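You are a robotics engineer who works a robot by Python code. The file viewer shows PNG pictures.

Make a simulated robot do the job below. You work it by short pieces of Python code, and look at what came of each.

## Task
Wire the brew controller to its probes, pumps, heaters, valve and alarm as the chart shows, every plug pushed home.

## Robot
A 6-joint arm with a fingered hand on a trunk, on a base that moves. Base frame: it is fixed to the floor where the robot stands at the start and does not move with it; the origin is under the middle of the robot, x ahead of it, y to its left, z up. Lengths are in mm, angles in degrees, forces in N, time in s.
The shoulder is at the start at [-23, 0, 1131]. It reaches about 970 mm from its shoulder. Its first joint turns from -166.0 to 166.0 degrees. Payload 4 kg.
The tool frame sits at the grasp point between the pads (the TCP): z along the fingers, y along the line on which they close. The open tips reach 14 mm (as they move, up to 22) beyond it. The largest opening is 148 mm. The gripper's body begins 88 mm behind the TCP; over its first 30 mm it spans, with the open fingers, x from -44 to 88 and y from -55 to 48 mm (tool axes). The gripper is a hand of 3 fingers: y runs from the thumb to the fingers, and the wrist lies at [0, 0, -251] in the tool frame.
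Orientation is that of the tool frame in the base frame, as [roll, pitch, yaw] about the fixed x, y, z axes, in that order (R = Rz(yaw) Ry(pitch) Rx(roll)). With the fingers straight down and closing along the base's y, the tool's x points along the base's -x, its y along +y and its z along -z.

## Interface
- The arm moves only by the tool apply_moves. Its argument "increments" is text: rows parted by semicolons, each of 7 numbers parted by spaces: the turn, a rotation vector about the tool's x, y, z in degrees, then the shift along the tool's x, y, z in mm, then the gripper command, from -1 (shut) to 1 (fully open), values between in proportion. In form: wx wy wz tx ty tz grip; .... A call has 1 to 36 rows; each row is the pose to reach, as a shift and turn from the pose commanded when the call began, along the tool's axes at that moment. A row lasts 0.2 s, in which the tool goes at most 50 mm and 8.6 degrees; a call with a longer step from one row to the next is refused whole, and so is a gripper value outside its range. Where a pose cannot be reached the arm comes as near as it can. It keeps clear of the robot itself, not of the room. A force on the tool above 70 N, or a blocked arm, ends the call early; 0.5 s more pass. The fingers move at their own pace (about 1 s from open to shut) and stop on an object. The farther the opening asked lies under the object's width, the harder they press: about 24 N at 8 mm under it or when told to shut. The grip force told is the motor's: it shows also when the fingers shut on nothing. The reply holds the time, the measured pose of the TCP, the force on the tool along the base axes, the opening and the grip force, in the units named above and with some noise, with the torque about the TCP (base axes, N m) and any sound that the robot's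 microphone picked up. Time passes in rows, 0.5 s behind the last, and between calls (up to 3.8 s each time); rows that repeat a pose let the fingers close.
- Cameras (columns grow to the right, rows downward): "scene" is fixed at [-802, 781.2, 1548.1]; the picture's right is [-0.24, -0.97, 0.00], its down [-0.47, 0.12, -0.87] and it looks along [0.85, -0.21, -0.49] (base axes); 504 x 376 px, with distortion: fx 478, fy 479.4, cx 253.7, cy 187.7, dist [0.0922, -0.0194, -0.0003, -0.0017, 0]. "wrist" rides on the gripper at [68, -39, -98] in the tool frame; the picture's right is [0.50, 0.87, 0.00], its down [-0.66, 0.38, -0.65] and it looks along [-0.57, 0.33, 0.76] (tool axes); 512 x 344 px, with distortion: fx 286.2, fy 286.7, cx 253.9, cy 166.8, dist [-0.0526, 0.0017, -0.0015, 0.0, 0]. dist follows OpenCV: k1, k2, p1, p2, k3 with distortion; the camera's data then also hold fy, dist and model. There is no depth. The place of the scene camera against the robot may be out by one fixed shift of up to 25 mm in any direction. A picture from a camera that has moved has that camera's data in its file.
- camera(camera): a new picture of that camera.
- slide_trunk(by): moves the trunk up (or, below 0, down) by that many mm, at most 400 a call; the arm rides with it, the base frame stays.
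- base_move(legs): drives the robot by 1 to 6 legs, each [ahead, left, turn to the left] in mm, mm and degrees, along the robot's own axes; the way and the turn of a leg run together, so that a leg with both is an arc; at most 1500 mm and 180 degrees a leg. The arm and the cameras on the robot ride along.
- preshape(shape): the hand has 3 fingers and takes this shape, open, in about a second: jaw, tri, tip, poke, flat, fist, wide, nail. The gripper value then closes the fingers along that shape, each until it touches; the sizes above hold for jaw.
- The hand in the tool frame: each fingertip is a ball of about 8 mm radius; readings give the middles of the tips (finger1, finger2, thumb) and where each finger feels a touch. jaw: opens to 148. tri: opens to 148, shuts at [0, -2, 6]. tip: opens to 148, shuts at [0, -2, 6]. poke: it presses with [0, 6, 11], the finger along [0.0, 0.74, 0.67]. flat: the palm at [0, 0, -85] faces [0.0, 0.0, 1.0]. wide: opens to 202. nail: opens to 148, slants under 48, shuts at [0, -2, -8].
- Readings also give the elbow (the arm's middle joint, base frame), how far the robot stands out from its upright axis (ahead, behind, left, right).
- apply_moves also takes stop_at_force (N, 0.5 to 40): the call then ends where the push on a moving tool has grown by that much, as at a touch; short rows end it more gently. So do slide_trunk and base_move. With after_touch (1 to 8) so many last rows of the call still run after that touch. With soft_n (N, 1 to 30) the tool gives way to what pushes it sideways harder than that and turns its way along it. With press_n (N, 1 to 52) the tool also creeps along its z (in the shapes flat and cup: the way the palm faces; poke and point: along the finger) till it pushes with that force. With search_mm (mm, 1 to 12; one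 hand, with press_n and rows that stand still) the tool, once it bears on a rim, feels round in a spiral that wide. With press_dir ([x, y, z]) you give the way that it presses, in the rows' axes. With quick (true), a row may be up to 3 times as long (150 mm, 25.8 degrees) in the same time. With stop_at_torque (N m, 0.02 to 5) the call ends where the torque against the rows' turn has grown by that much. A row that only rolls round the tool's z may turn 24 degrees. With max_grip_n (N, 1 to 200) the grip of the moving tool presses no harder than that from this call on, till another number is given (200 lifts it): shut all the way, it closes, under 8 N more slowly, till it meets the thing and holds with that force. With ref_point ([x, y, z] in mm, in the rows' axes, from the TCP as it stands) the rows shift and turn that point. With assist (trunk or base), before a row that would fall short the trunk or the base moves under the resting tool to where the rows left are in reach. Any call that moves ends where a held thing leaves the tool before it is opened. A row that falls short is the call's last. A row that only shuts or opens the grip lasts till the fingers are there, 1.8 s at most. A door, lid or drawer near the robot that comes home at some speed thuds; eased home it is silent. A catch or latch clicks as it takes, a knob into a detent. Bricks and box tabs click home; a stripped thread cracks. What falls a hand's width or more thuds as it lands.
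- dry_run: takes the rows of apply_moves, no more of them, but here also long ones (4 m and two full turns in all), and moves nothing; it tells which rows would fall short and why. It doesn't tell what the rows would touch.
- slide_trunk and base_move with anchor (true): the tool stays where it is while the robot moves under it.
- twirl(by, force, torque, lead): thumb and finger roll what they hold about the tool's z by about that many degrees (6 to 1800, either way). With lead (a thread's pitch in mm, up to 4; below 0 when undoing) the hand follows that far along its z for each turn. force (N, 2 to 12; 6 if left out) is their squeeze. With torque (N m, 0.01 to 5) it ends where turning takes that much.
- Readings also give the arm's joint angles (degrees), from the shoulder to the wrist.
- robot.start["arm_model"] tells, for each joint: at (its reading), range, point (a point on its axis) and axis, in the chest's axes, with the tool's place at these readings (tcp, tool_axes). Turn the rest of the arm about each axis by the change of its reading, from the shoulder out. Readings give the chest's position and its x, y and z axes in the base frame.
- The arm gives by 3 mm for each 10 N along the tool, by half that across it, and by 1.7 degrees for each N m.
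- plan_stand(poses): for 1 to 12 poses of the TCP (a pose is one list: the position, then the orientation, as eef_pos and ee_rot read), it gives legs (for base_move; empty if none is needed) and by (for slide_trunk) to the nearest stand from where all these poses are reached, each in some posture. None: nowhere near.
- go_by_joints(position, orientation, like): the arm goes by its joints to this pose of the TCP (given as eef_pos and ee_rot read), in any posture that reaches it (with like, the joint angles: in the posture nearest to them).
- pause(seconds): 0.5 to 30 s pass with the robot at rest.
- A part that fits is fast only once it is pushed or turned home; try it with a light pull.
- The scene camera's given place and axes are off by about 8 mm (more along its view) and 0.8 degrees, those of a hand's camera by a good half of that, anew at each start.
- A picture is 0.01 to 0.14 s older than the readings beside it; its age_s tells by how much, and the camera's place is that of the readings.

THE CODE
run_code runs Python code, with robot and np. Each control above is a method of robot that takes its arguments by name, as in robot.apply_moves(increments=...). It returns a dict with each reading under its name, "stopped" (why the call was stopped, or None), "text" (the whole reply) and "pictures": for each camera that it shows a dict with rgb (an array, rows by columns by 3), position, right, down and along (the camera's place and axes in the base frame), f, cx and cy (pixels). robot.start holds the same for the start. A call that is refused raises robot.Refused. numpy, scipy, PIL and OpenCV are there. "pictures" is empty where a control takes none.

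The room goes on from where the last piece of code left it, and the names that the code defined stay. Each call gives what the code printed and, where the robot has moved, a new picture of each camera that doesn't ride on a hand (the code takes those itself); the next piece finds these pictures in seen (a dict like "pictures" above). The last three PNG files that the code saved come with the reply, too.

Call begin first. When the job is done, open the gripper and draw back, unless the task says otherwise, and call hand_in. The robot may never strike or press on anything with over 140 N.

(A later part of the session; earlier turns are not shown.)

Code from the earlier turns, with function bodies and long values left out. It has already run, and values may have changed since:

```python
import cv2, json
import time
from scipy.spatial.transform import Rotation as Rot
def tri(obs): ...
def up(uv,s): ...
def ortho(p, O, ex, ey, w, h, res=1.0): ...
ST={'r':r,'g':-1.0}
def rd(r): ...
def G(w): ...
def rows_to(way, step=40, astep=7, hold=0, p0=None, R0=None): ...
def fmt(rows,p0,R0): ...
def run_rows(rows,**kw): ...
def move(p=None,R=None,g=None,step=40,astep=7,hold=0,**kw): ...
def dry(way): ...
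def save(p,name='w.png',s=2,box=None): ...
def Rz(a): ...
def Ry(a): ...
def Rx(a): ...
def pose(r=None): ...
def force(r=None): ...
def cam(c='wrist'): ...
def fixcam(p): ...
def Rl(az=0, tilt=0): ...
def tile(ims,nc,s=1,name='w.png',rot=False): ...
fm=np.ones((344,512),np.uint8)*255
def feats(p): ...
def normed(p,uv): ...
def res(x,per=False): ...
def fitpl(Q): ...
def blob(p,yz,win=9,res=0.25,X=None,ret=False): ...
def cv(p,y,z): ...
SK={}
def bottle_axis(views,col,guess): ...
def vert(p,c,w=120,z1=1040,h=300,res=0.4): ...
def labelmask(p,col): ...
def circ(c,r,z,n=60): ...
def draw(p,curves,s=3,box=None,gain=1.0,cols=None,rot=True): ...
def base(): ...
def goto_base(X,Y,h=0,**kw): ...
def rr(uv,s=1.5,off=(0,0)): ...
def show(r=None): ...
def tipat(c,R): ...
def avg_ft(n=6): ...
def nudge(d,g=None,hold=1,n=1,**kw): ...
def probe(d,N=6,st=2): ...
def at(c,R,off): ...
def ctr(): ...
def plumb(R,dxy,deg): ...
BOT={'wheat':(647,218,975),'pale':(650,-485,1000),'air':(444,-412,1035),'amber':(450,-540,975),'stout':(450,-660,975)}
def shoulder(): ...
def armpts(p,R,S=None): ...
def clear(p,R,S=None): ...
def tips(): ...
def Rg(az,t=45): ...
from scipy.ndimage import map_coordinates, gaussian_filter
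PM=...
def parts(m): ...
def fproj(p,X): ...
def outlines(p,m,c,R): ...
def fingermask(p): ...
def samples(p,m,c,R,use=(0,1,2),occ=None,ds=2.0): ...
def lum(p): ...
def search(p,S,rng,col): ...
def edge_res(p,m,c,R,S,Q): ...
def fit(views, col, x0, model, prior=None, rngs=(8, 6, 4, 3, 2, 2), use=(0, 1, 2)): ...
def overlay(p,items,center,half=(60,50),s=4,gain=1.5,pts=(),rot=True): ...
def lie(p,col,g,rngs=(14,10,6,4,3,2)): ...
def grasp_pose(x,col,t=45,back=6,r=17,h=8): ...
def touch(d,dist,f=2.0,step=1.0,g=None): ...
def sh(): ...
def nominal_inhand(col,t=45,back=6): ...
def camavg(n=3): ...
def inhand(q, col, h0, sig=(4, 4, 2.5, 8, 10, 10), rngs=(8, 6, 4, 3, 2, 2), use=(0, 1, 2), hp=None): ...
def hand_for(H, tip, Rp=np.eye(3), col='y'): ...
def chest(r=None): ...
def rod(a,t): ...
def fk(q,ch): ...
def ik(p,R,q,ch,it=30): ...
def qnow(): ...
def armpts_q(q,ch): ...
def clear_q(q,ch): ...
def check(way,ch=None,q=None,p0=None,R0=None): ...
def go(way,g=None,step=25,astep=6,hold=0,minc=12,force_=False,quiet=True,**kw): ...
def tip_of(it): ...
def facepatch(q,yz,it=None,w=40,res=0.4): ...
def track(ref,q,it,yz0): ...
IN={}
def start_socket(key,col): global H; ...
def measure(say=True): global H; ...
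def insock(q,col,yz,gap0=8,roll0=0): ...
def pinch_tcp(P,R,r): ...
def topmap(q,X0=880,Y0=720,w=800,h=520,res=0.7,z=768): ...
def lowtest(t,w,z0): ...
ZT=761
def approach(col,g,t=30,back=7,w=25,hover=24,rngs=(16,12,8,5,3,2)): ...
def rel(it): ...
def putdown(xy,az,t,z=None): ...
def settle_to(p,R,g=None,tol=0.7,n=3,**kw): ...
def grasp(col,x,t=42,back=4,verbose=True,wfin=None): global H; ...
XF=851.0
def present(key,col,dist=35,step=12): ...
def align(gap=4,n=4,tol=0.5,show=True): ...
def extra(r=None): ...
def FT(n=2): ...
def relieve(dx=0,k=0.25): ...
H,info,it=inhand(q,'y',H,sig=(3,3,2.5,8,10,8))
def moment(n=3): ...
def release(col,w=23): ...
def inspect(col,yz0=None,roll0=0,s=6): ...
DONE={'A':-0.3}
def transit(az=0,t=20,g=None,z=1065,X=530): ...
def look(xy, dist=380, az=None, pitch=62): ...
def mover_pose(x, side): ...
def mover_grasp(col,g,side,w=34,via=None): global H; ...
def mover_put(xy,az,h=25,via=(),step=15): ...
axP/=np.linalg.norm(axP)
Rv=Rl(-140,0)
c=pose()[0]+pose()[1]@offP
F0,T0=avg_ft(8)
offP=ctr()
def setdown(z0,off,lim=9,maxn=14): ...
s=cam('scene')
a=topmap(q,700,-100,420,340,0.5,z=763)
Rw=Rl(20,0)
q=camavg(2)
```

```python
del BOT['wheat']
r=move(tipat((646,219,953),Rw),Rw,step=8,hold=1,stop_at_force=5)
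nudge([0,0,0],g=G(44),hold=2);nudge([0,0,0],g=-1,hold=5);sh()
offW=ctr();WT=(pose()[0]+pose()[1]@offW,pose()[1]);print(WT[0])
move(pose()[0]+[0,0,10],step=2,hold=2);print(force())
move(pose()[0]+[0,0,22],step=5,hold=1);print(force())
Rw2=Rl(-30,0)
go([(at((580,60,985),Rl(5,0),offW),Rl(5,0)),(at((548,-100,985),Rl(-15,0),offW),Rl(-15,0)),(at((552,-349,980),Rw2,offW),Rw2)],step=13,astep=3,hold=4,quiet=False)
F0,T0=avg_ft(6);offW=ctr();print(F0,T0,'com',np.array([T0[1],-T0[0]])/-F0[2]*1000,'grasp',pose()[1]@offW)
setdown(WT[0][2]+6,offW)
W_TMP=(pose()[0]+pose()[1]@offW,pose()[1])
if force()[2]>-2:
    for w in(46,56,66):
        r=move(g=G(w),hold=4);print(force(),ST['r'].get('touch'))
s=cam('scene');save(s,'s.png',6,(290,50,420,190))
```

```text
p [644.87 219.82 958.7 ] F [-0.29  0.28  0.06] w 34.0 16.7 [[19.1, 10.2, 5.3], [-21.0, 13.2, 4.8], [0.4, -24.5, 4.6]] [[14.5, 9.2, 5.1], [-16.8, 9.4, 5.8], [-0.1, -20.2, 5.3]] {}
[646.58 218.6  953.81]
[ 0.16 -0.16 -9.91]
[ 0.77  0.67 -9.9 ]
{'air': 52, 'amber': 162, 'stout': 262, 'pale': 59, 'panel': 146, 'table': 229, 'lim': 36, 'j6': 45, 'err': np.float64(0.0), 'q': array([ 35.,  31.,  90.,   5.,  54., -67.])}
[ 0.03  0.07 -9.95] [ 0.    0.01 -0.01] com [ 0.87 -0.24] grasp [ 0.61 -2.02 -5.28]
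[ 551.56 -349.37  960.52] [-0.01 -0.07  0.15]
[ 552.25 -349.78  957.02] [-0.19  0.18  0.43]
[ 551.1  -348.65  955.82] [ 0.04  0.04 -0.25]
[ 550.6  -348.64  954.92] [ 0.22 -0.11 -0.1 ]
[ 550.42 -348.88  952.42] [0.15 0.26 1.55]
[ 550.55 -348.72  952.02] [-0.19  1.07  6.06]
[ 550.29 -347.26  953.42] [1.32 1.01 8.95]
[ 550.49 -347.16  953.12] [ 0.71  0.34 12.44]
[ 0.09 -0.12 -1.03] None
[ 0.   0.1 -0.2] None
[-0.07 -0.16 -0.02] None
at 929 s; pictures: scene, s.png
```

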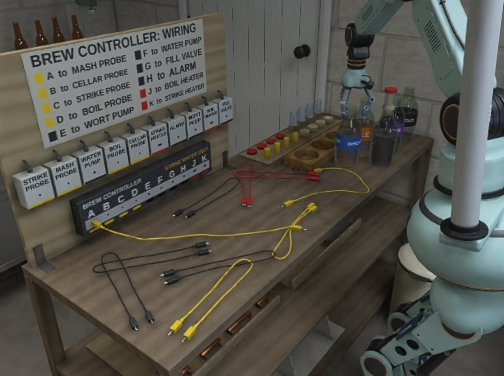

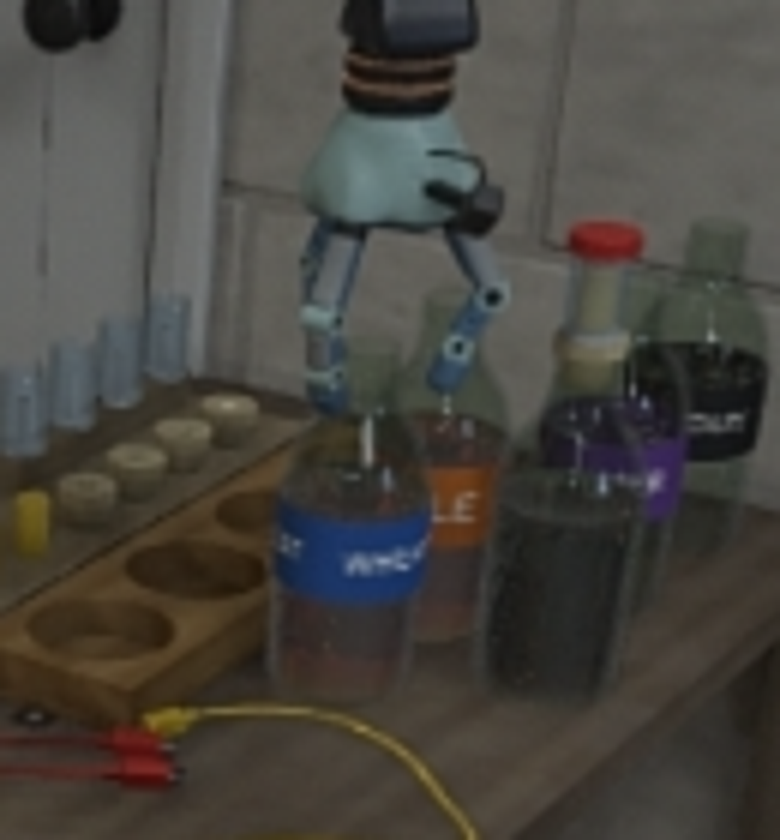

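```python
move(pose()[0]+[0,0,125],step=15);BOT['wheat']=(551,-347,975);BOT['amber']=(480,-550,975)
go([((500,-100,1085),Rl(-10,0)),((480,-30,1000),Rl(0,0))],g=1)
goto_base(40,250)
r=rd(robot.slide_trunk(by=-250,anchor=True));print(r['stopped'],chest()[0],base())
def mosaic(qs,X0=885,Y0=700,w=960,h=520,res=0.7,z=766):
    acc=0;ws=0
    for q in qs:
        a=ortho(q,[X0,Y0,z],[0,-1,0],[-1,0,0],w,h,res).astype(float)
        mk=(fm>0).astype(np.uint8);mk[:2]=0;mk[-2:]=0;mk[:,:2]=0;mk[:,-2:]=0
        d=cv2.distanceTransform(mk,cv2.DIST_L2,3).astype(np.float32)
        wgt=np.clip(ortho(dict(q,rgb=d),[X0,Y0,z],[0,-1,0],[-1,0,0],w,h,res),0,None)
        u,v=np.meshgrid(np.arange(a.shape[1])*res,np.arange(a.shape[0])*res)
        D=np.sqrt((X0-v-q['position'][0])**2+(Y0-u-q['position'][1])**2+(z-q['position'][2])**2)
        wgt=np.minimum(wgt/8,1)**3*(400/D)**14
        acc=acc+a*wgt[...,None];ws=ws+wgt
    a=np.clip(acc/(ws[...,None]+1e-12)*1.45,0,255).astype(np.uint8)
    for Y in range(-300,701,100):
        u=int((Y0-Y)/res)
        if 0<=u<a.shape[1]: cv2.line(a,(u,0),(u,8),(0,255,255),1);cv2.line(a,(u,a.shape[0]-8),(u,a.shape[0]),(0,255,255),1);cv2.putText(a,str(Y),(u+2,20),0,0.45,(0,255,255),1)
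    for Xx in range(400,901,100):
        v=int((X0-Xx)/res)
        if 0<=v<a.shape[0]: cv2.line(a,(0,v),(8,v),(0,255,255),1);cv2.putText(a,str(Xx),(10,v+4),0,0.45,(0,255,255),1)
    return a
def survey(Ys=(480,250,30),**kw):
    qs=[]
    for Y in Ys:
        b=base();Yc=b[1]+(Y-b[1])*0.85
        go([((465,Yc,1040),Rl(np.clip((Y-b[1])*0.03,-12,12),-8))],g=1,step=40,hold=3);qs.append(cam())
    a=mosaic(qs,**kw);save(a,'o.png',1);return qs
def mp(u,v,X0=885,Y0=700,res=0.7): return X0-v*res,Y0-u*res
QS=survey()
```

```text
base [ 37.23 254.68  -0.15]
None [ -9.95 253.36 882.5 ] [ 37.19 254.96  -0.15]
at 948 s; pictures: scene, o.png
```

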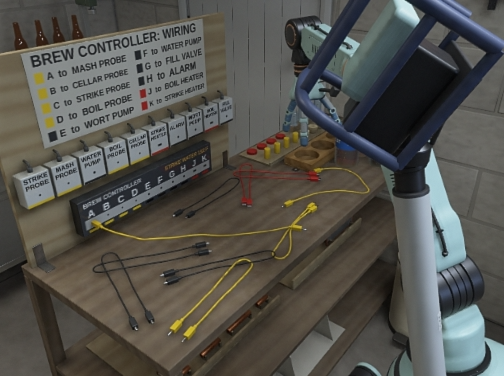

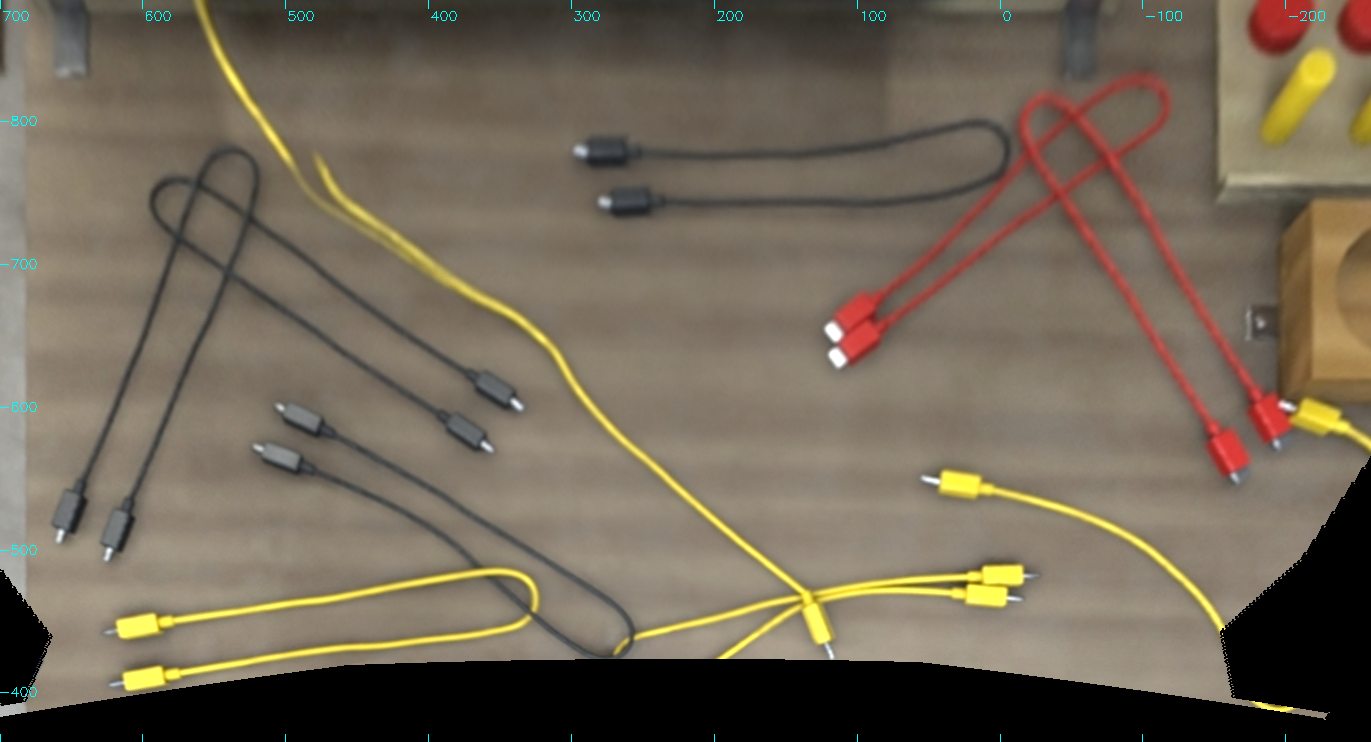

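```python
def approach(col,g,t=42,back=4,via=(),rngs=(16,12,8,5,3,2)):
    pg,R=grasp_pose(g,col,t,back,r=17,h=9)
    go(list(via)+[(pg+[0,0,110],R),(pg+[0,0,50],R)],g=G(70),step=35,astep=8,hold=3)
    q=camavg(2);x,info,it=lie(q,col,g,rngs);print('far',x,info['inl'],info['mad'])
    a=overlay(q,[it],it[1],(96,84),3,gain=1.6)
    if info['inl']<0.55: save(a,s=1.3);raise RuntimeError('poor fit')
    pg,R=grasp_pose(x,col,t,back,r=17,h=9)
    go([(pg+[0,0,16],R)],g=G(42),step=10,hold=3,stop_at_force=4)
    q=camavg(2);x,info,it=lie(q,col,x,(6,4,3,2));print('near',x,info['inl'],info['mad'])
    return x,np.hstack([a,overlay(q,[it],it[1],(72,63),4,gain=1.6)])
g=(448,127,202)
pg,R=grasp_pose(g,'y',42,4)
via=[((470,130,950),Rg(120,10))]
print(check(via+[(pg+[0,0,110],R),(pg,R)]))
x,a=approach('y',g,via=via);save(a,s=1)
```

```text
{'air': 408, 'amber': 555, 'stout': 662, 'pale': 464, 'wheat': 360, 'panel': 174, 'table': 11, 'lim': 6, 'j6': 88, 'err': np.float64(0.0), 'q': array([   6.,   29.,   80.,  -17.,   95., -144.])}
far [448.85 126.76 202.33] 0.94 0.23
near [449.34 129.05 202.01] 0.98 0.17
at 954 s; pictures: scene, w.png
```

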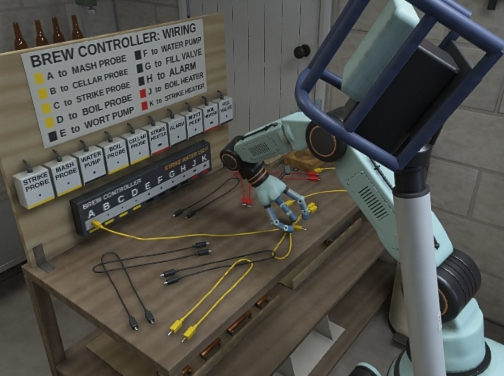

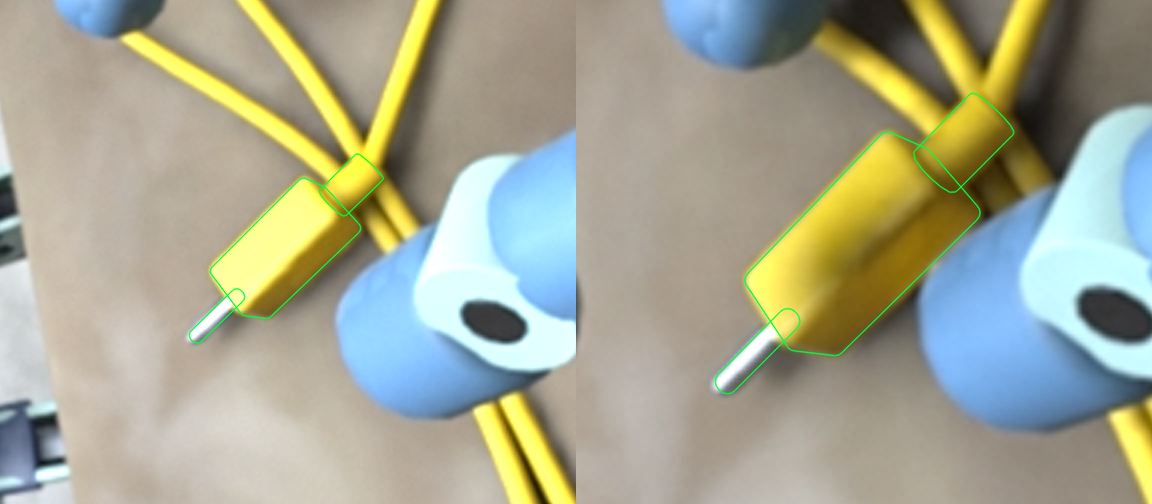

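```python
def grasp(col,x,t=42,back=4,verbose=False,wfin=3,press=6):
    global H
    m=PM[col];dw=(m['W']-12.3)*1.155
    it0=(m,np.array([x[0],x[1],ZT+m['H']/2]),Rz(x[2]));pr=(lambda:rel(it0)) if verbose else (lambda:None)
    pg,R=grasp_pose(x,col,t,back,r=17+dw/2,h=9)
    go([(pg+[0,0,9],R)],g=G(25+dw),step=4,hold=3,stop_at_force=3);pr()
    e=pg-pose()[0];e[2]=0
    if np.linalg.norm(e)>0.8: nudge(e,hold=2)
    touch([0,0,-1],14,2.0);pr()
    nudge([0,0,-1],g=G(19.5+dw),hold=3);pr()
    def keep():
        for i in range(4):
            f=force()[2]
            if f>press-1.5: break
            nudge([0,0,-min(1.3,(press-f)/3)],hold=2)
    keep();pr()
    nudge([0,0,-0.7],g=G(14.5+dw),hold=3);keep();pr()
    nudge([0,0,-0.7],g=G(10+dw),hold=4);pr()
    p,Rm=pose();H=(Rm.T@(it0[1]-p),Rm.T@it0[2])
    nudge([0,0,18],n=6,hold=2)
    if wfin is not None: nudge([0,0,0],g=G(wfin+dw),hold=5)
    q=camavg(3);H,info,it=inhand(q,col,H,sig=(3,3,2.5,8,10,8),rngs=(8,6,4,3,2,2));print('in hand',info['x'],info['inl'],info['mad']);rel(it)
    return overlay(q,[it],it[1],(72,63),4,gain=1.6)
a=grasp('y',x,back=5,verbose=True);save(a,s=1.2)
```

```text
tips [array([ 7.9, -0.4, 28.2]), array([ -7.2, -12. ,  14.2]), array([-7.6, 14.6, 12.1])] touch [None, None, None] F [-0.07  0.19 -0.15] w 22.7 0.1
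  tips [array([11.7,  0.7, 23.5]), array([ -9.4, -17. ,   3.1]), array([-10.4,  17.1,   2.8])] touch [None, None, None] F [ 0.23 -0.68  1.1 ] w 25.3 0.1
  tips [array([ 5.9,  0.9, 19.4]), array([ -9.4, -13.2,   5.4]), array([-9.9, 14.1,  4.6])] touch [None, array([-9.2, -5.1,  6.4]), array([-9.8,  6.5,  3.5])] F [ 0.32  0.13 -0.1 ] w 16.5 1.1
  tips [array([10.3,  0.1, 20.7]), array([ -9. , -14.9,   3.1]), array([-9.5, 15.6,  2.7])] touch [None, None, array([-6.4, 12.9, -7.6])] F [-0.22 -0.34  4.65] w 18.8 0.0
  tips [array([ 6.2, -1. , 15.6]), array([ -5.9, -15.3,   1.5]), array([-7.9, 10.4,  3.4])] touch [None, array([-8.1, -8.4,  2.6]), array([-5.2,  7.7, -4.4])] F [ 1.77 -0.37  5.66] w 13.6 1.4
  tips [array([ 0.9, -0.6, 14.7]), array([ -5.4, -14.3,   3.6]), array([-7.3,  9.5,  4.2])] touch [array([ 6. , -1.8,  6. ]), array([-6.8, -8.3,  4.5]), array([-6.4,  3.5,  3.1])] F [-0.5  -0.73  6.98] w 14.5 13.3
in hand [-2.01 -2.2  -0.52 -0.13 17.33 -0.39] 0.8 0.21
  tips [array([-5.5,  0.9, 12.4]), array([ -5. , -10.5,   2.7]), array([-7. , 10.7,  2.3])] touch [array([-0.2, -0.5,  5.4]), array([-6.6, -6.1,  2.4]), array([-6.9,  6.7,  2.2])] F [ 0.24  0.05 -0.04] w 14.1 16.8
at 971 s; pictures: scene, w.png
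```

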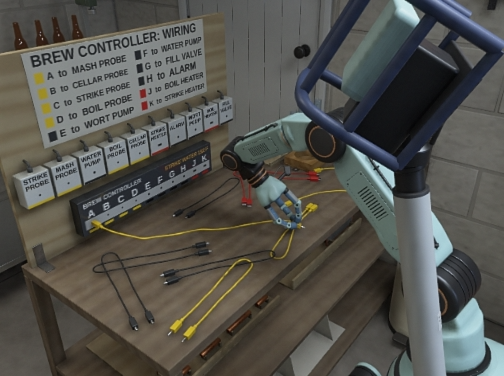

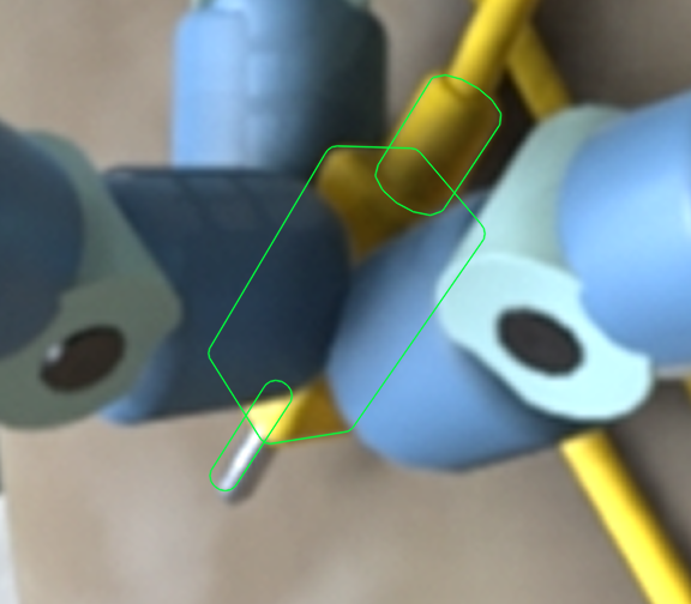

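```python
t0=time.time()
def PL(c,az,pitch=0):
    # TCP pose that holds the plug's centre at c, pointing to az
    R=Rz(az)@Ry(pitch)@H[1].T;return np.array(c,float)-R@H[0],R
def carry(way,f=3.5,**kw):
    r=go(way,step=12,astep=4,stop_at_force=f,**kw)
    if r['stopped']: raise RuntimeError('snag %s %s'%(pose()[0],force()))
    return r
carry([PL((480,170,850),190,17),PL((510,260,940),150,17),PL((520,400,1000),90,17)],quiet=False)
goto_base(70,400);sh()
carry([PL((640,610,1000),35,10),PL((770,575,975),0,0)],quiet=False)
print(time.time()-t0)
present('MASH PROBE','y');print(IN['info'])
save(overlay(IN['q'],[IN['it']],tip_of(IN['it']),(128,110),3.5 and 4,pts=[np.r_[XF,IN['hole']]]),s=1)
```

```text
{'air': 437, 'amber': 571, 'stout': 683, 'pale': 471, 'wheat': 367, 'panel': 118, 'table': 42, 'lim': -13, 'j6': 85, 'err': np.float64(0.0), 'q': array([  4.,   4.,  82.,  44.,  85., -40.])}
Traceback (most recent call last):
  File "code108", line 10, in <module>
    carry([PL((480,170,850),190,17),PL((510,260,940),150,17),PL((520,400,1000),90,17)],quiet=False)
    ~~~~~^^^^^^^^^^^^^^^^^^^^^^^^^^^^^^^^^^^^^^^^^^^^^^^^^^^^^^^^^^^^^^^^^^^^^^^^^^^^^^^^^^^^^^^^^^
  File "code108", line 7, in carry
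    r=go(way,step=12,astep=4,stop_at_force=f,**kw)
  File "code66", line 31, in go
    if (bad or not t.startswith('every row')) and not force_: raise RuntimeError(str((w,t)))
                                                              ^^^^^^^^^^^^^^^^^^^^^^^^^^^^^^
RuntimeError: ({'air': 437, 'amber': 571, 'stout': 683, 'pale': 471, 'wheat': 367, 'panel': 118, 'table': 42, 'lim': -13, 'j6': 85, 'err': np.float64(0.0), 'q': array([  4.,   4.,  82.,  44.,  85., -40.])}, 'would fall short: row 2, 3, 4 (row 2: joint 5 at its end (1 is at the shoulder); short by 121.0 mm and 37.0 degrees; another posture of the arm reaches the last pose; with assist the robot looks for a place from which the rows are in reach)')
at 971 s; pictures: scene
```

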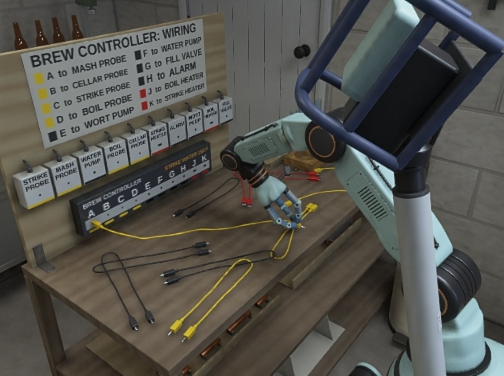

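```python
t0=time.time()
carry([PL((480,170,830),180,35),PL((510,260,900),130,40),PL((520,400,980),80,25)],quiet=False)
goto_base(70,400);sh()
carry([PL((640,610,1000),35,10),PL((770,575,975),0,0)],quiet=False)
print(time.time()-t0)
present('MASH PROBE','y');print(IN['info'])
save(overlay(IN['q'],[IN['it']],tip_of(IN['it']),(128,110),4,pts=[np.r_[XF,IN['hole']]]),s=1)
```

```text
{'air': 431, 'amber': 566, 'stout': 677, 'pale': 467, 'wheat': 364, 'panel': 175, 'table': 37, 'lim': 18, 'j6': 74, 'err': np.float64(0.0), 'q': array([ -1.,   0.,  87.,  35.,  75., -28.])}
base [ 69.54 399.1   -0.05]
p [551.13 545.16 990.  ] F [ 0.51  0.49 -0.1 ] w 13.3 16.2 [[3.9, 3.0, 2.7], [-9.6, 7.5, 3.8], [0.3, -11.4, 3.9]] [[-1.2, 2.9, 8.2], [-7.2, 3.7, 3.5], [-1.5, -6.2, 4.1]] {}
{'air': 743, 'amber': 889, 'stout': 997, 'pale': 795, 'wheat': 697, 'panel': 87, 'table': 204, 'lim': 39, 'j6': 14, 'err': np.float64(0.3), 'q': array([-23.,  11.,  87., -68.,  23., 133.])}
49.33443522453308
hole [556.92 966.17] map [556.54 964.27] tip [817.64 558.79 965.29] inl 0.93
{'n': 41, 'inl': 0.93, 'mad': 0.22, 'sd': array([0.61, 0.5 , 0.72, 2.32, 1.03, 0.75]), 'x': array([ 1.26,  0.94, -2.3 , -1.11, -3.41,  5.87])}
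at 1000 s; pictures: scene, w.png
```

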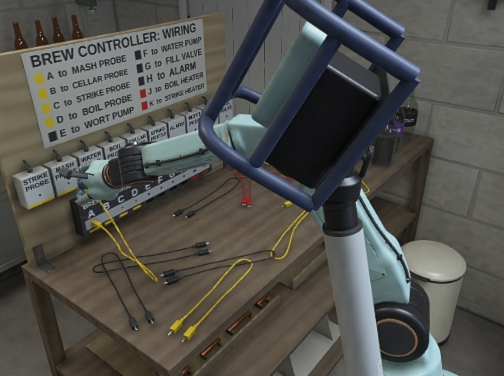

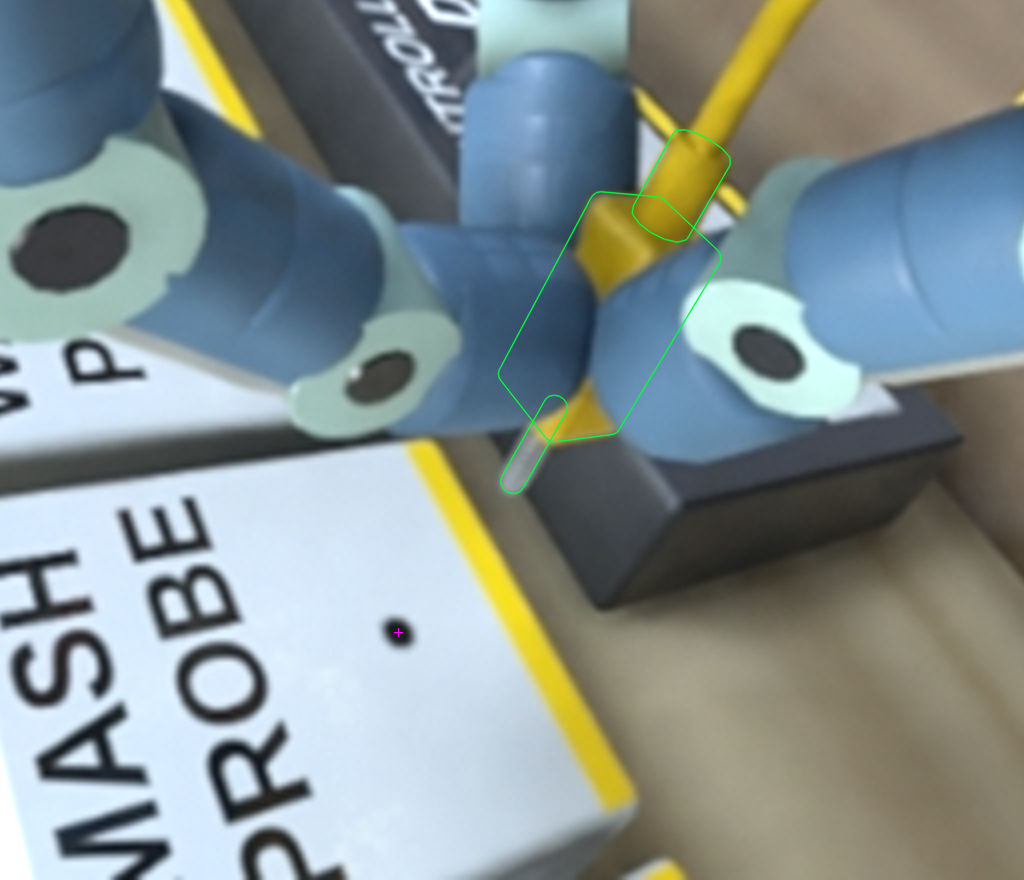

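```python
A_,m_=IN['ref']
_fp=facepatch
def facepatch(q,yz,it=None,w=40,res=0.4):
    a,m=_fp(q,yz,it,w,res)
    if yz[1]>900: m=m&(np.abs(np.arange(a.shape[1])*res-w)<31)[None,:]
    return a,m
IN['ref']=facepatch(IN['q'],IN['hole'],IN['it'])
def depth_now():
    global H
    q=camavg(2);H2,info,it=inhand(q,IN['col'],H,sig=(2.5,1.5,1.5,4,4,4),rngs=(6,4,3,2,2),use=(0,2))
    if info['inl']>0.55: H=H2
    m,c,R=it;IN['q2']=q;IN['it2']=it
    return XF-(c+R[:,0]*m['L']/2)[0],info['inl']
def push_home(fmax=14,maxn=34,entry=2.6,verbose=True):
    col=IN['col'];m=PM[col];MO=np.r_[XF+4,IN['hole']-[0.4,0.8]]
    F0,T0=avg_ft(3);gap0=IN['d3'][0];p0_=pose()[0];log=[];hard=0;gap=None
    def mom(n=2):
        F_,T_=avg_ft(n);F_=F_-F0*0;T_=T_-T0*0.5;return F_,T_-np.cross((MO-pose()[0])/1000,F_)
    F_=F0;M_=np.zeros(3)
    for i in range(maxn):
        d=(pose()[0]-p0_)[0]-gap0
        if d<2.2 and F_[0]<-entry:
            print('\n'.join(log));print('met the face at depth %.1f'%d,F_);return 'face'
        if F_[0]<-fmax+2.5:
            gap,inl=depth_now();log[-1]+=' gap %.1f (%.2f)'%(gap,inl)
            if gap<1.3: hard+=1
            if hard>=2 and F_[0]<-fmax+1: break
            if hard>=4: break
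        dz=np.clip(M_[1]*14,-1,1);dy=-np.clip(M_[2]*14,-1,1)
        if d<3: dz=np.clip(F_[2]*0.3,-.5,.5)*(abs(F_[2])>0.6);dy=np.clip(F_[1]*0.3,-.5,.5)*(abs(F_[1])>0.6)
        dx=1.3 if F_[0]>-fmax+2.5 else (0.6 if F_[0]>-fmax else 0)
        if dx<1 and gap is not None and gap>=1.3:
            w=[(0.6,0),(0,0.6),(-0.6,0),(0,-0.6)][i%4];dy+=w[0];dz+=w[1]
        nudge([dx,dy,dz],hold=1);F_,M_=mom(1 if d<1 else 2)
        log.append('%4.1f F%s M%s %s'%((pose()[0]-p0_)[0]-gap0,F_.round(1),(M_[1:]*1000).round(),extra() or ''))
        if ST['r']['grip_force']<2 and ST['r'].get('touch') is None: log.append('grip lost');break
    if verbose: print('\n'.join(log))
    return gap
a=align();save(a,s=1.3)
```

```text
hole [555.57 966.5 ] 5.8 tip->hole [ 9.7  -1.1   3.85] on face [ 6.76 15.18] ypr [1.36 4.62 1.83] inl 0.68 F [-0.23  0.01 -0.38]
hole [555.68 966.76] 5.5 tip->hole [ 4.75 -0.13  1.12] on face [3.57 5.98] ypr [-0.02  0.44  1.91] inl 0.67 F [-0.49 -0.23  0.08]
hole [555.29 966.29] 6.3 tip->hole [ 3.86 -1.33 -1.76] on face [1.62 2.11] ypr [ 0.38 -0.16  2.75] inl 0.79 F [-0.06  0.17 -0.18]
hole [555.62 966.11] 6.5 tip->hole [ 4.75 -1.76 -2.38] on face [1.82 2.31] ypr [ 2.58 -3.43  2.76] inl 0.77 F [-0.29 -0.39 -0.26]
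at 1006 s; pictures: scene, w.png
```

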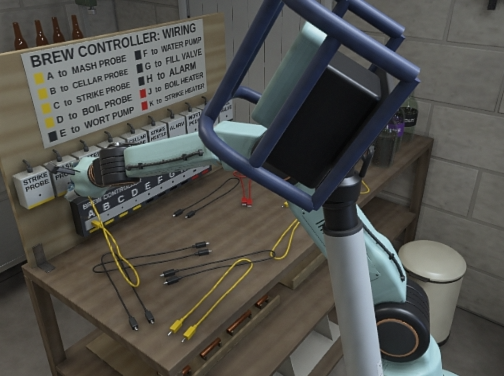

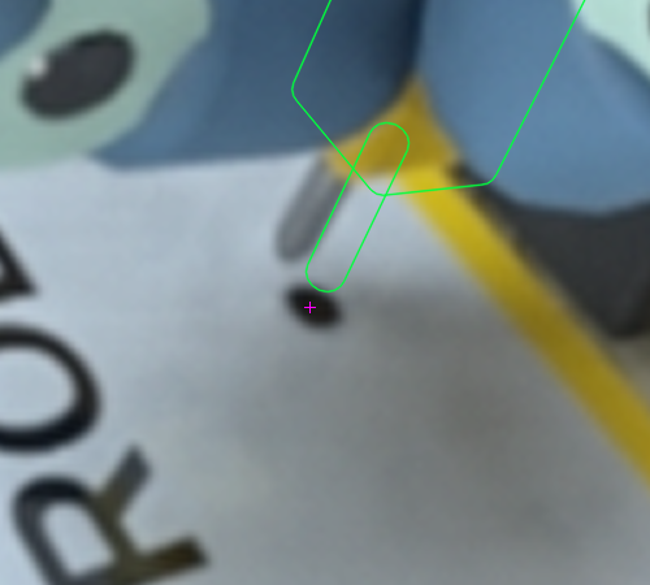

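```python
def search(p,S,rng,col):
    I=lum(p);t=np.arange(-rng-2,rng+2.01,0.25)
    q=S[:,6:8,None]+S[:,4:6,None]*t[None,None,:];tn=np.c_[-S[:,5],S[:,4]]
    V=sum(np.stack([map_coordinates(I[...,ch],[q[:,1]+tn[:,1:2]*o,q[:,0]+tn[:,0:1]*o],order=1,mode='nearest') for ch in range(3)],-1) for o in(-1,0,1))/3
    D=(V[:,12:-4]-V[:,4:-12])/2;tt=t[8:-8];Vi=V[:,:-16];Vo=V[:,16:]
    ch=lambda A,w:(A@np.array(w))/(A.sum(-1)+20)
    if col=='y':
        g=-(0.5*D[...,0]+0.5*D[...,1]-1.0*D[...,2]);g=g*(ch(Vi,[.5,.5,-1])>0.15)*(ch(Vo,[.5,.5,-1])<0.2)
    elif col=='r':
        g=-(D[...,0]-0.6*D[...,1]-0.4*D[...,2]);g=g*(ch(Vi,[1,-.6,-.4])>0.18)*(ch(Vo,[1,-.6,-.4])<0.25)
    else:
        warm=ch(Vo,[1,0,-1])-ch(Vi,[1,0,-1])
        g=np.maximum(D.mean(-1)*1.5,(D[...,0]-D[...,2])*3.0*(warm>0.02))*(np.abs(ch(Vi,[1,0,-1]))<0.075)
    pin=S[:,0]==1
    if p.get('pinpol',0)==1: g[pin]=D[pin].mean(-1)*(Vo[pin].mean(-1)>70)
    else: g[pin]=np.abs(D[pin].mean(-1))*(1+0.25*np.clip(tt,-2,2))[None,:]
    gw=g*np.exp(-0.5*(tt/(rng*0.9))**2)
    k=gw.argmax(1);st=g[np.arange(len(k)),k]
    ok=(k>0)&(k<len(tt)-1)&(st>2.5)
    return S[:,6:8]+S[:,4:6]*tt[k][:,None],np.where(ok,np.clip(st/8,0.3,1),0)*np.where(pin,0.8 if p.get('pinpol',0) else 0.4,1)
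def touch_prior(col):
    m=PM[col];tc=ST['r'].get('touch') or [None]*3
    def f(c,R):
        o=[]
        if tc[1] is not None and tc[2] is not None:
            a=R.T@(np.array(tc[1])-c);b=R.T@(np.array(tc[2])-c);o+=[((a[1]+b[1])/2+0.3)/1.0,((a[2]+b[2])/2-3.3)/1.6]
        return np.array(o)*0.5
    return f
def inhand(qs,col,h0,sig=(4,4,2.5,8,10,10),rngs=(8,6,4,3,2,2),use=(0,1,2),starts=1,tp=True):
    qs=qs if isinstance(qs,list) else [qs];c0,R0=h0;tpf=touch_prior(col) if tp else (lambda c,R:np.zeros(0))
    def hh(x): return c0+R0@x[:3],R0@Rot.from_rotvec(np.radians(x[3:])).as_matrix()
    def md(x,i):
        c,R=hh(x);return PM[col],qs[i]['tcp']+qs[i]['R']@c,qs[i]['R']@R
    best=None;rs=np.random.RandomState(1)
    for k in range(starts):
        x0=np.zeros(6) if k==0 else rs.randn(6)*np.array(sig)*0.6
        try: x,info=fit(qs,col,x0,md,prior=lambda x:np.r_[0.5*x/np.array(sig),tpf(*hh(x))],rngs=rngs,use=use)
        except Exception as e: continue
        sc=info['inl']*min(1,info['n']/(25*len(qs)))-0.15*info['mad']-0.004*np.sum((x/np.array(sig))**2)
        if best is None or sc>best[0]: best=(sc,x,info)
    sc,x,info=best;info['x']=x
    return hh(x),info,md(x,len(qs)-1)
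def present(key,col,sig=(3,3,2.5,6,8,8)):
    global H
    qs=[]
    for dist,dz in((45,0),(22,0),(16,14 if SK[key][1]>900 else 3)):
        p_,R_=hand_for(H,(XF-dist,SK[key][0],SK[key][1]+dz),col=col)
        go([(p_,R_)],step=10,astep=4,hold=3,stop_at_force=4)
        q=camavg(2);qs.append(q)
        if dist==45: H,info,it=inhand(q,col,H,sig=sig,starts=4);print('first',info['x'],info['inl'])
    qs[-1]['pinpol']=1 if SK[key][1]>900 else 0
    H,info,it=inhand(qs,col,H,sig=(2,2,2,4,5,5),rngs=(6,4,3,2,2),starts=3)
    q=qs[1];it1=(PM[col],q['tcp']+q['R']@H[0],q['R']@H[1])
    b=blob(q,SK[key]+[0,1.3],win=11 if col!='r' else 13)
    IN.update(key=key,col=col,hole=b,ref=facepatch(q,b,it1),Href=H,q=q,it=it1)
    print('hole',b,'map',SK[key],'multi',info['x'],info['inl'],info['mad'],'sd',info['sd']);rel(it)
    return np.hstack([overlay(q,[(PM[col],q['tcp']+q['R']@H[0],q['R']@H[1])],q['tcp']+q['R']@H[0]+[6,0,0],(48,56),4,gain=1.5) for q in qs])
def measure(say=True):
    global H
    col=IN['col'];q=camavg(2);q['pinpol']=1
    H,info,it=inhand(q,col,IN['Href'],sig=(0.7,0.7,0.7,1,1.5,1.5),rngs=(3,3,2,2),tp=False)
    yz,e=track(IN['ref'],q,it,IN['hole'])
    t=tip_of(it)
    if XF-t[0]>(4.5 if col!='r' else 6):
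        b=blob2(q,yz,it)
        if b is not None and np.linalg.norm(b-yz)<1.5: yz=b;e='blob'
    IN.update(hole=yz,q=q,it=it,info=info)
    IN['d3']=np.r_[XF,yz-[0.3,0.6]]-t;IN['ang']=Rot.from_matrix(it[2]).as_euler('ZYX',degrees=True)
    if say: print('hole',yz,e,'tip->hole',IN['d3'],'ypr',IN['ang'],'inl',info['inl'],'dx',info['x'][:3].round(1))
    return overlay(q,[it],t,(45,45),5,pts=[np.r_[XF,yz]])
def blob2(q,yz,it):
    col=IN['col'];a,m=facepatch(q,yz,None,w=10,res=0.25);a=a.mean(2);v,u=np.indices(a.shape);dy=10-u*.25;dz=10-v*.25
    hw,hh_={'y':(3.3,3.3),'k':(4.3,4.3),'r':(7.5,3.8)}[col]
    ins=((dy/hw)**(2 if col!='r' else 6)+(dz/hh_)**(2 if col!='r' else 6))<1
    bg=np.percentile(a,60);d=(bg-a)*ins;d=np.clip(d-0.45*d.max(),0,None)
    if d.sum()<=0: return None
    return yz+np.array([(d*dy).sum(),(d*dz).sum()])/d.sum()
def align(gap=5.5,n=5,tol=0.55):
    col=IN['col']
    Rp=np.eye(3) if col=='r' else None
    cur=Rot.from_matrix(pose()[1]@H[1]).as_euler('ZYX',degrees=True)
    if Rp is None: Rp=Rx(np.clip(cur[2],-12,12))
    p_,R_=hand_for(H,(XF-gap-3,*(IN['hole']-[0.3,0.6])),Rp,col)
    go([(p_,R_)],step=5,astep=3,hold=3,stop_at_force=3)
    for i in range(n):
        a=measure();d=IN['d3']-[gap,0,0]
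        if np.linalg.norm(d[1:])<tol and abs(d[0])<1.5: break
        if i<n-1: nudge(d*np.array([1,.85,.85]),hold=2)
    return a
nudge([-25,0,0],n=4)
a=present('MASH PROBE','y',sig=(4,4,3,6,8,8));save(a,s=1.2)
```

```text
first [-0.15 -0.41 -0.07 -3.74 -2.81 -2.76] 0.95
hole [555.47 966.13] map [556.54 964.27] multi [ 0.84 -0.96 -0.54  0.49  1.39 -1.47] 0.89 0.28 sd [0.28 0.33 0.46 1.93 0.61 0.47]
  tips [array([-3.1, -0.6, 14.5]), array([ -7.7, -10.4,   4.2]), array([-6.5, 11.2,  4. ])] touch [array([-3. , -0.6,  6.6]), array([-6.8, -6. ,  5.3]), array([-6.6,  6.1,  4. ])] F [ 0.08  0.22 -0.11] w 13.6 17.0
at 1013 s; pictures: scene, w.png
```

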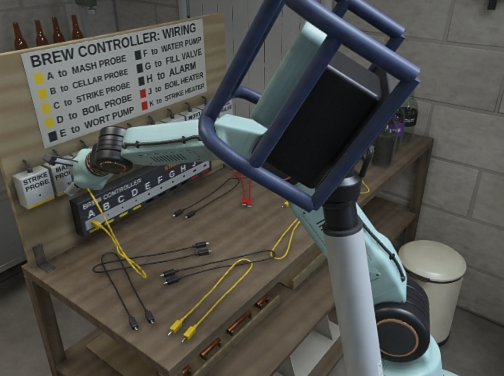

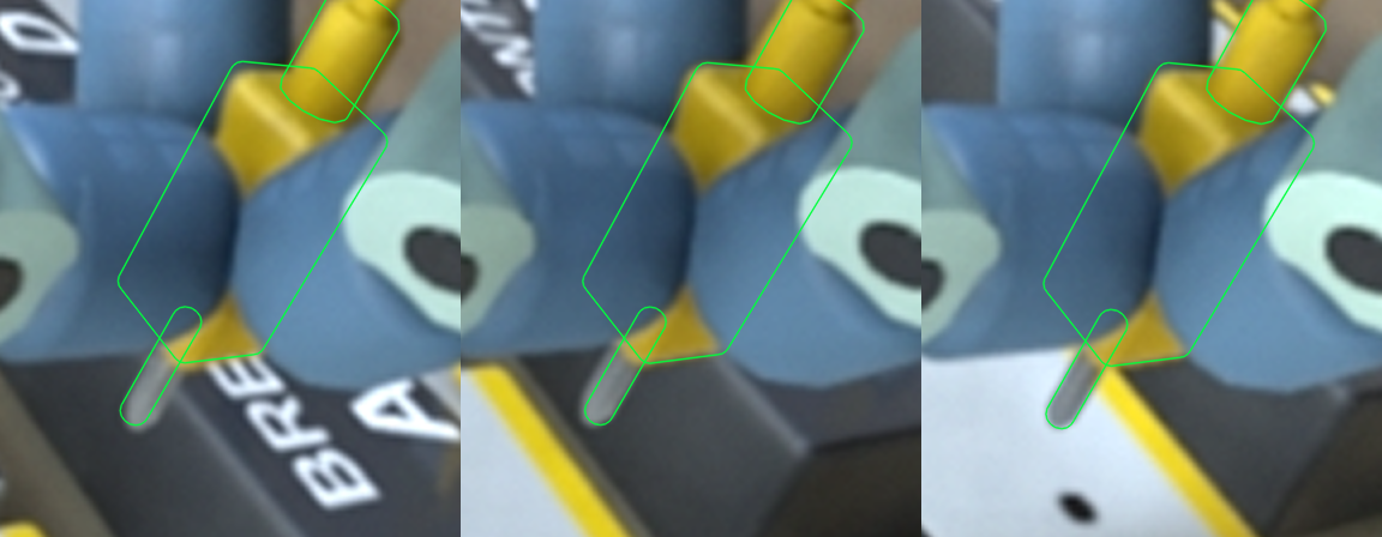

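```python
a=align();res_=push_home();print(res_)
q=camavg(2);b=overlay(q,[],np.r_[XF-8,IN['hole']],(45,45),5,gain=1.6);tile([a,b],2,s=1.2)
```

```text
hole [555.   964.63] blob tip->hole [9.47 0.48 0.66] ypr [-0.76  1.19  0.85] inl 0.95 dx [-0.1 -1.  -0.5]
hole [554.82 964.73] blob tip->hole [ 5.3   0.47 -0.05] ypr [-1.04  0.54  0.57] inl 0.95 dx [-0.  -0.7 -0.4]
-3.3 F[ 0.2  0.1 -0.4] M[-24.  34.] 
-0.7 F[ 0.2  0.1 -0.5] M[  1. -23.] 
-1.3 F[ 0.2 -0.  -0.3] M[-2. -9.] 
 1.4 F[-0.3 -0.  -0.2] M[45.  2.] 
 1.6 F[-0.3  0.2  0.7] M[ 9. 20.] 
 3.0 F[-1.4  0.4  0.4] M[-33.  -2.] 
 3.6 F[-1.5  0.1  0.9] M[-43.  10.] 
 5.6 F[-2.8  0.6  1.7] M[ 0. -7.] 
 4.9 F[-3.9 -0.5  1.8] M[-28.  15.] 
 6.6 F[-3.2  0.7  2.3] M[-50. -42.] 
 6.9 F[-4.8 -0.5  2.9] M[-2. 16.] 
 8.7 F[-5.5  0.2  2.4] M[-43.   8.] 
 9.4 F[-7.3 -0.8  2.8] M[-28.  28.] 
 8.6 F[-8.5  0.1  3.2] M[-49.  20.] 
10.6 F[-10.2  -0.6   3.3] M[-41.  43.] 
13.4 F[-8.2  0.4  4.2] M[-17.  35.] 
14.1 F[-7.2  1.5  4.7] M[-20.  23.] 
14.4 F[-10.    1.1   5.2] M[-33.  -3.] 
14.5 F[-11.3   1.4   4.8] M[-25.  38.] 
14.8 F[-14.9   1.5   6.5] M[ 8. 30.]  gap -0.7 (0.93)
14.8 F[-15.    1.3   6.3] M[-31.  43.]  gap -0.7 (0.93)
-0.6698134985037996
at 1056 s; pictures: scene, w.png
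```

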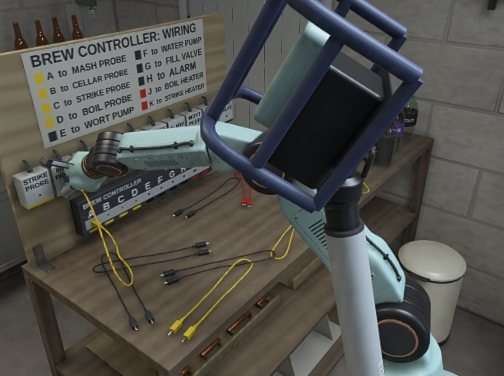

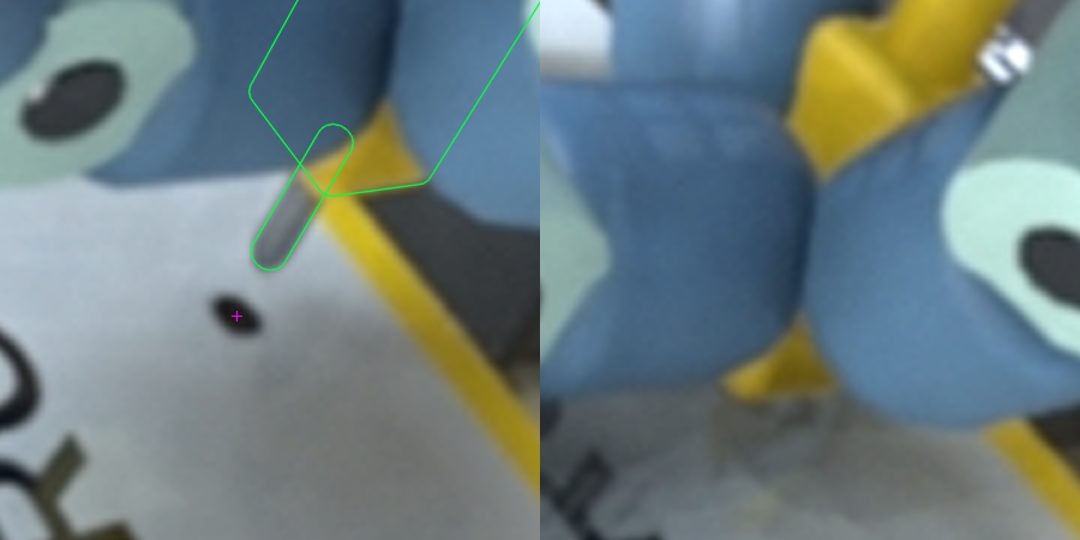

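```python
release('y');a=inspect('y');save(a,s=1)
```

```text
opened [0.2  0.24 0.85] None
gap 0.2 [555.49 964.79   0.46  -0.83  -4.63] hole [555.62 965.4 ] 12.8 0.92 0.07 0.55
at 1063 s; pictures: scene, w.png
```

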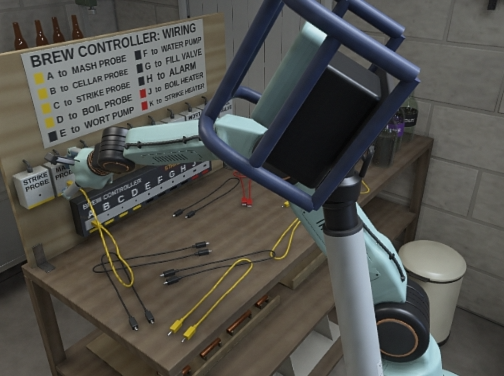

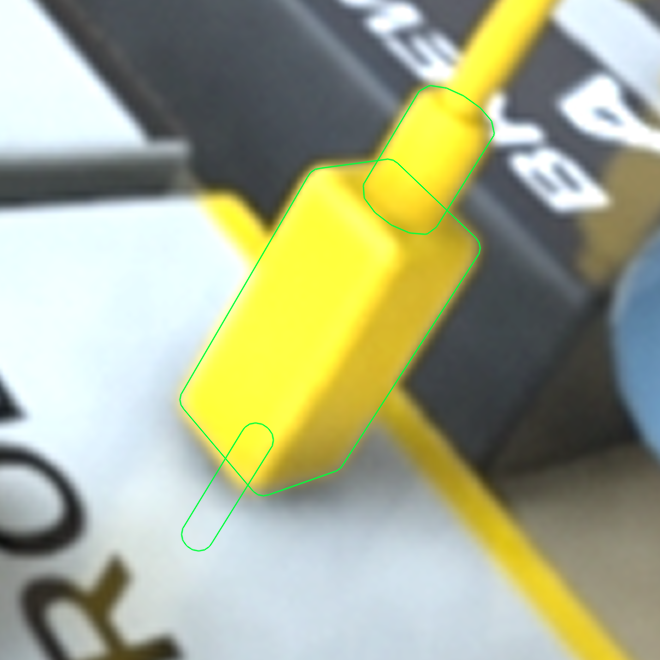

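```python
DONE['MASH PROBE']=0.2
def retreat():
    p,R=pose()
    go([(p+[-25,0,35],R),((min(p[0]-100,700),p[1],max(p[2]+70,1030)),R)],step=20)
    b=base();go([((560,(p[1]+b[1])/2,1050),Rg(20,15))],g=1,step=35)
retreat()
p_,R_=look((680,520),330,az=15,pitch=60);go([(p_,R_)],hold=3,quiet=False);q=camavg(3)
save(draw(q,[],2.5,gain=1.5),s=1)
```

```text
{'air': 755, 'amber': 907, 'stout': 1002, 'pale': 834, 'wheat': 740, 'panel': 162, 'table': 179, 'lim': 18, 'j6': 79, 'err': np.float64(0.0), 'q': array([-12.,  19.,  63.,  -4.,  96., -63.])}
at 1072 s; pictures: scene, w.png
```

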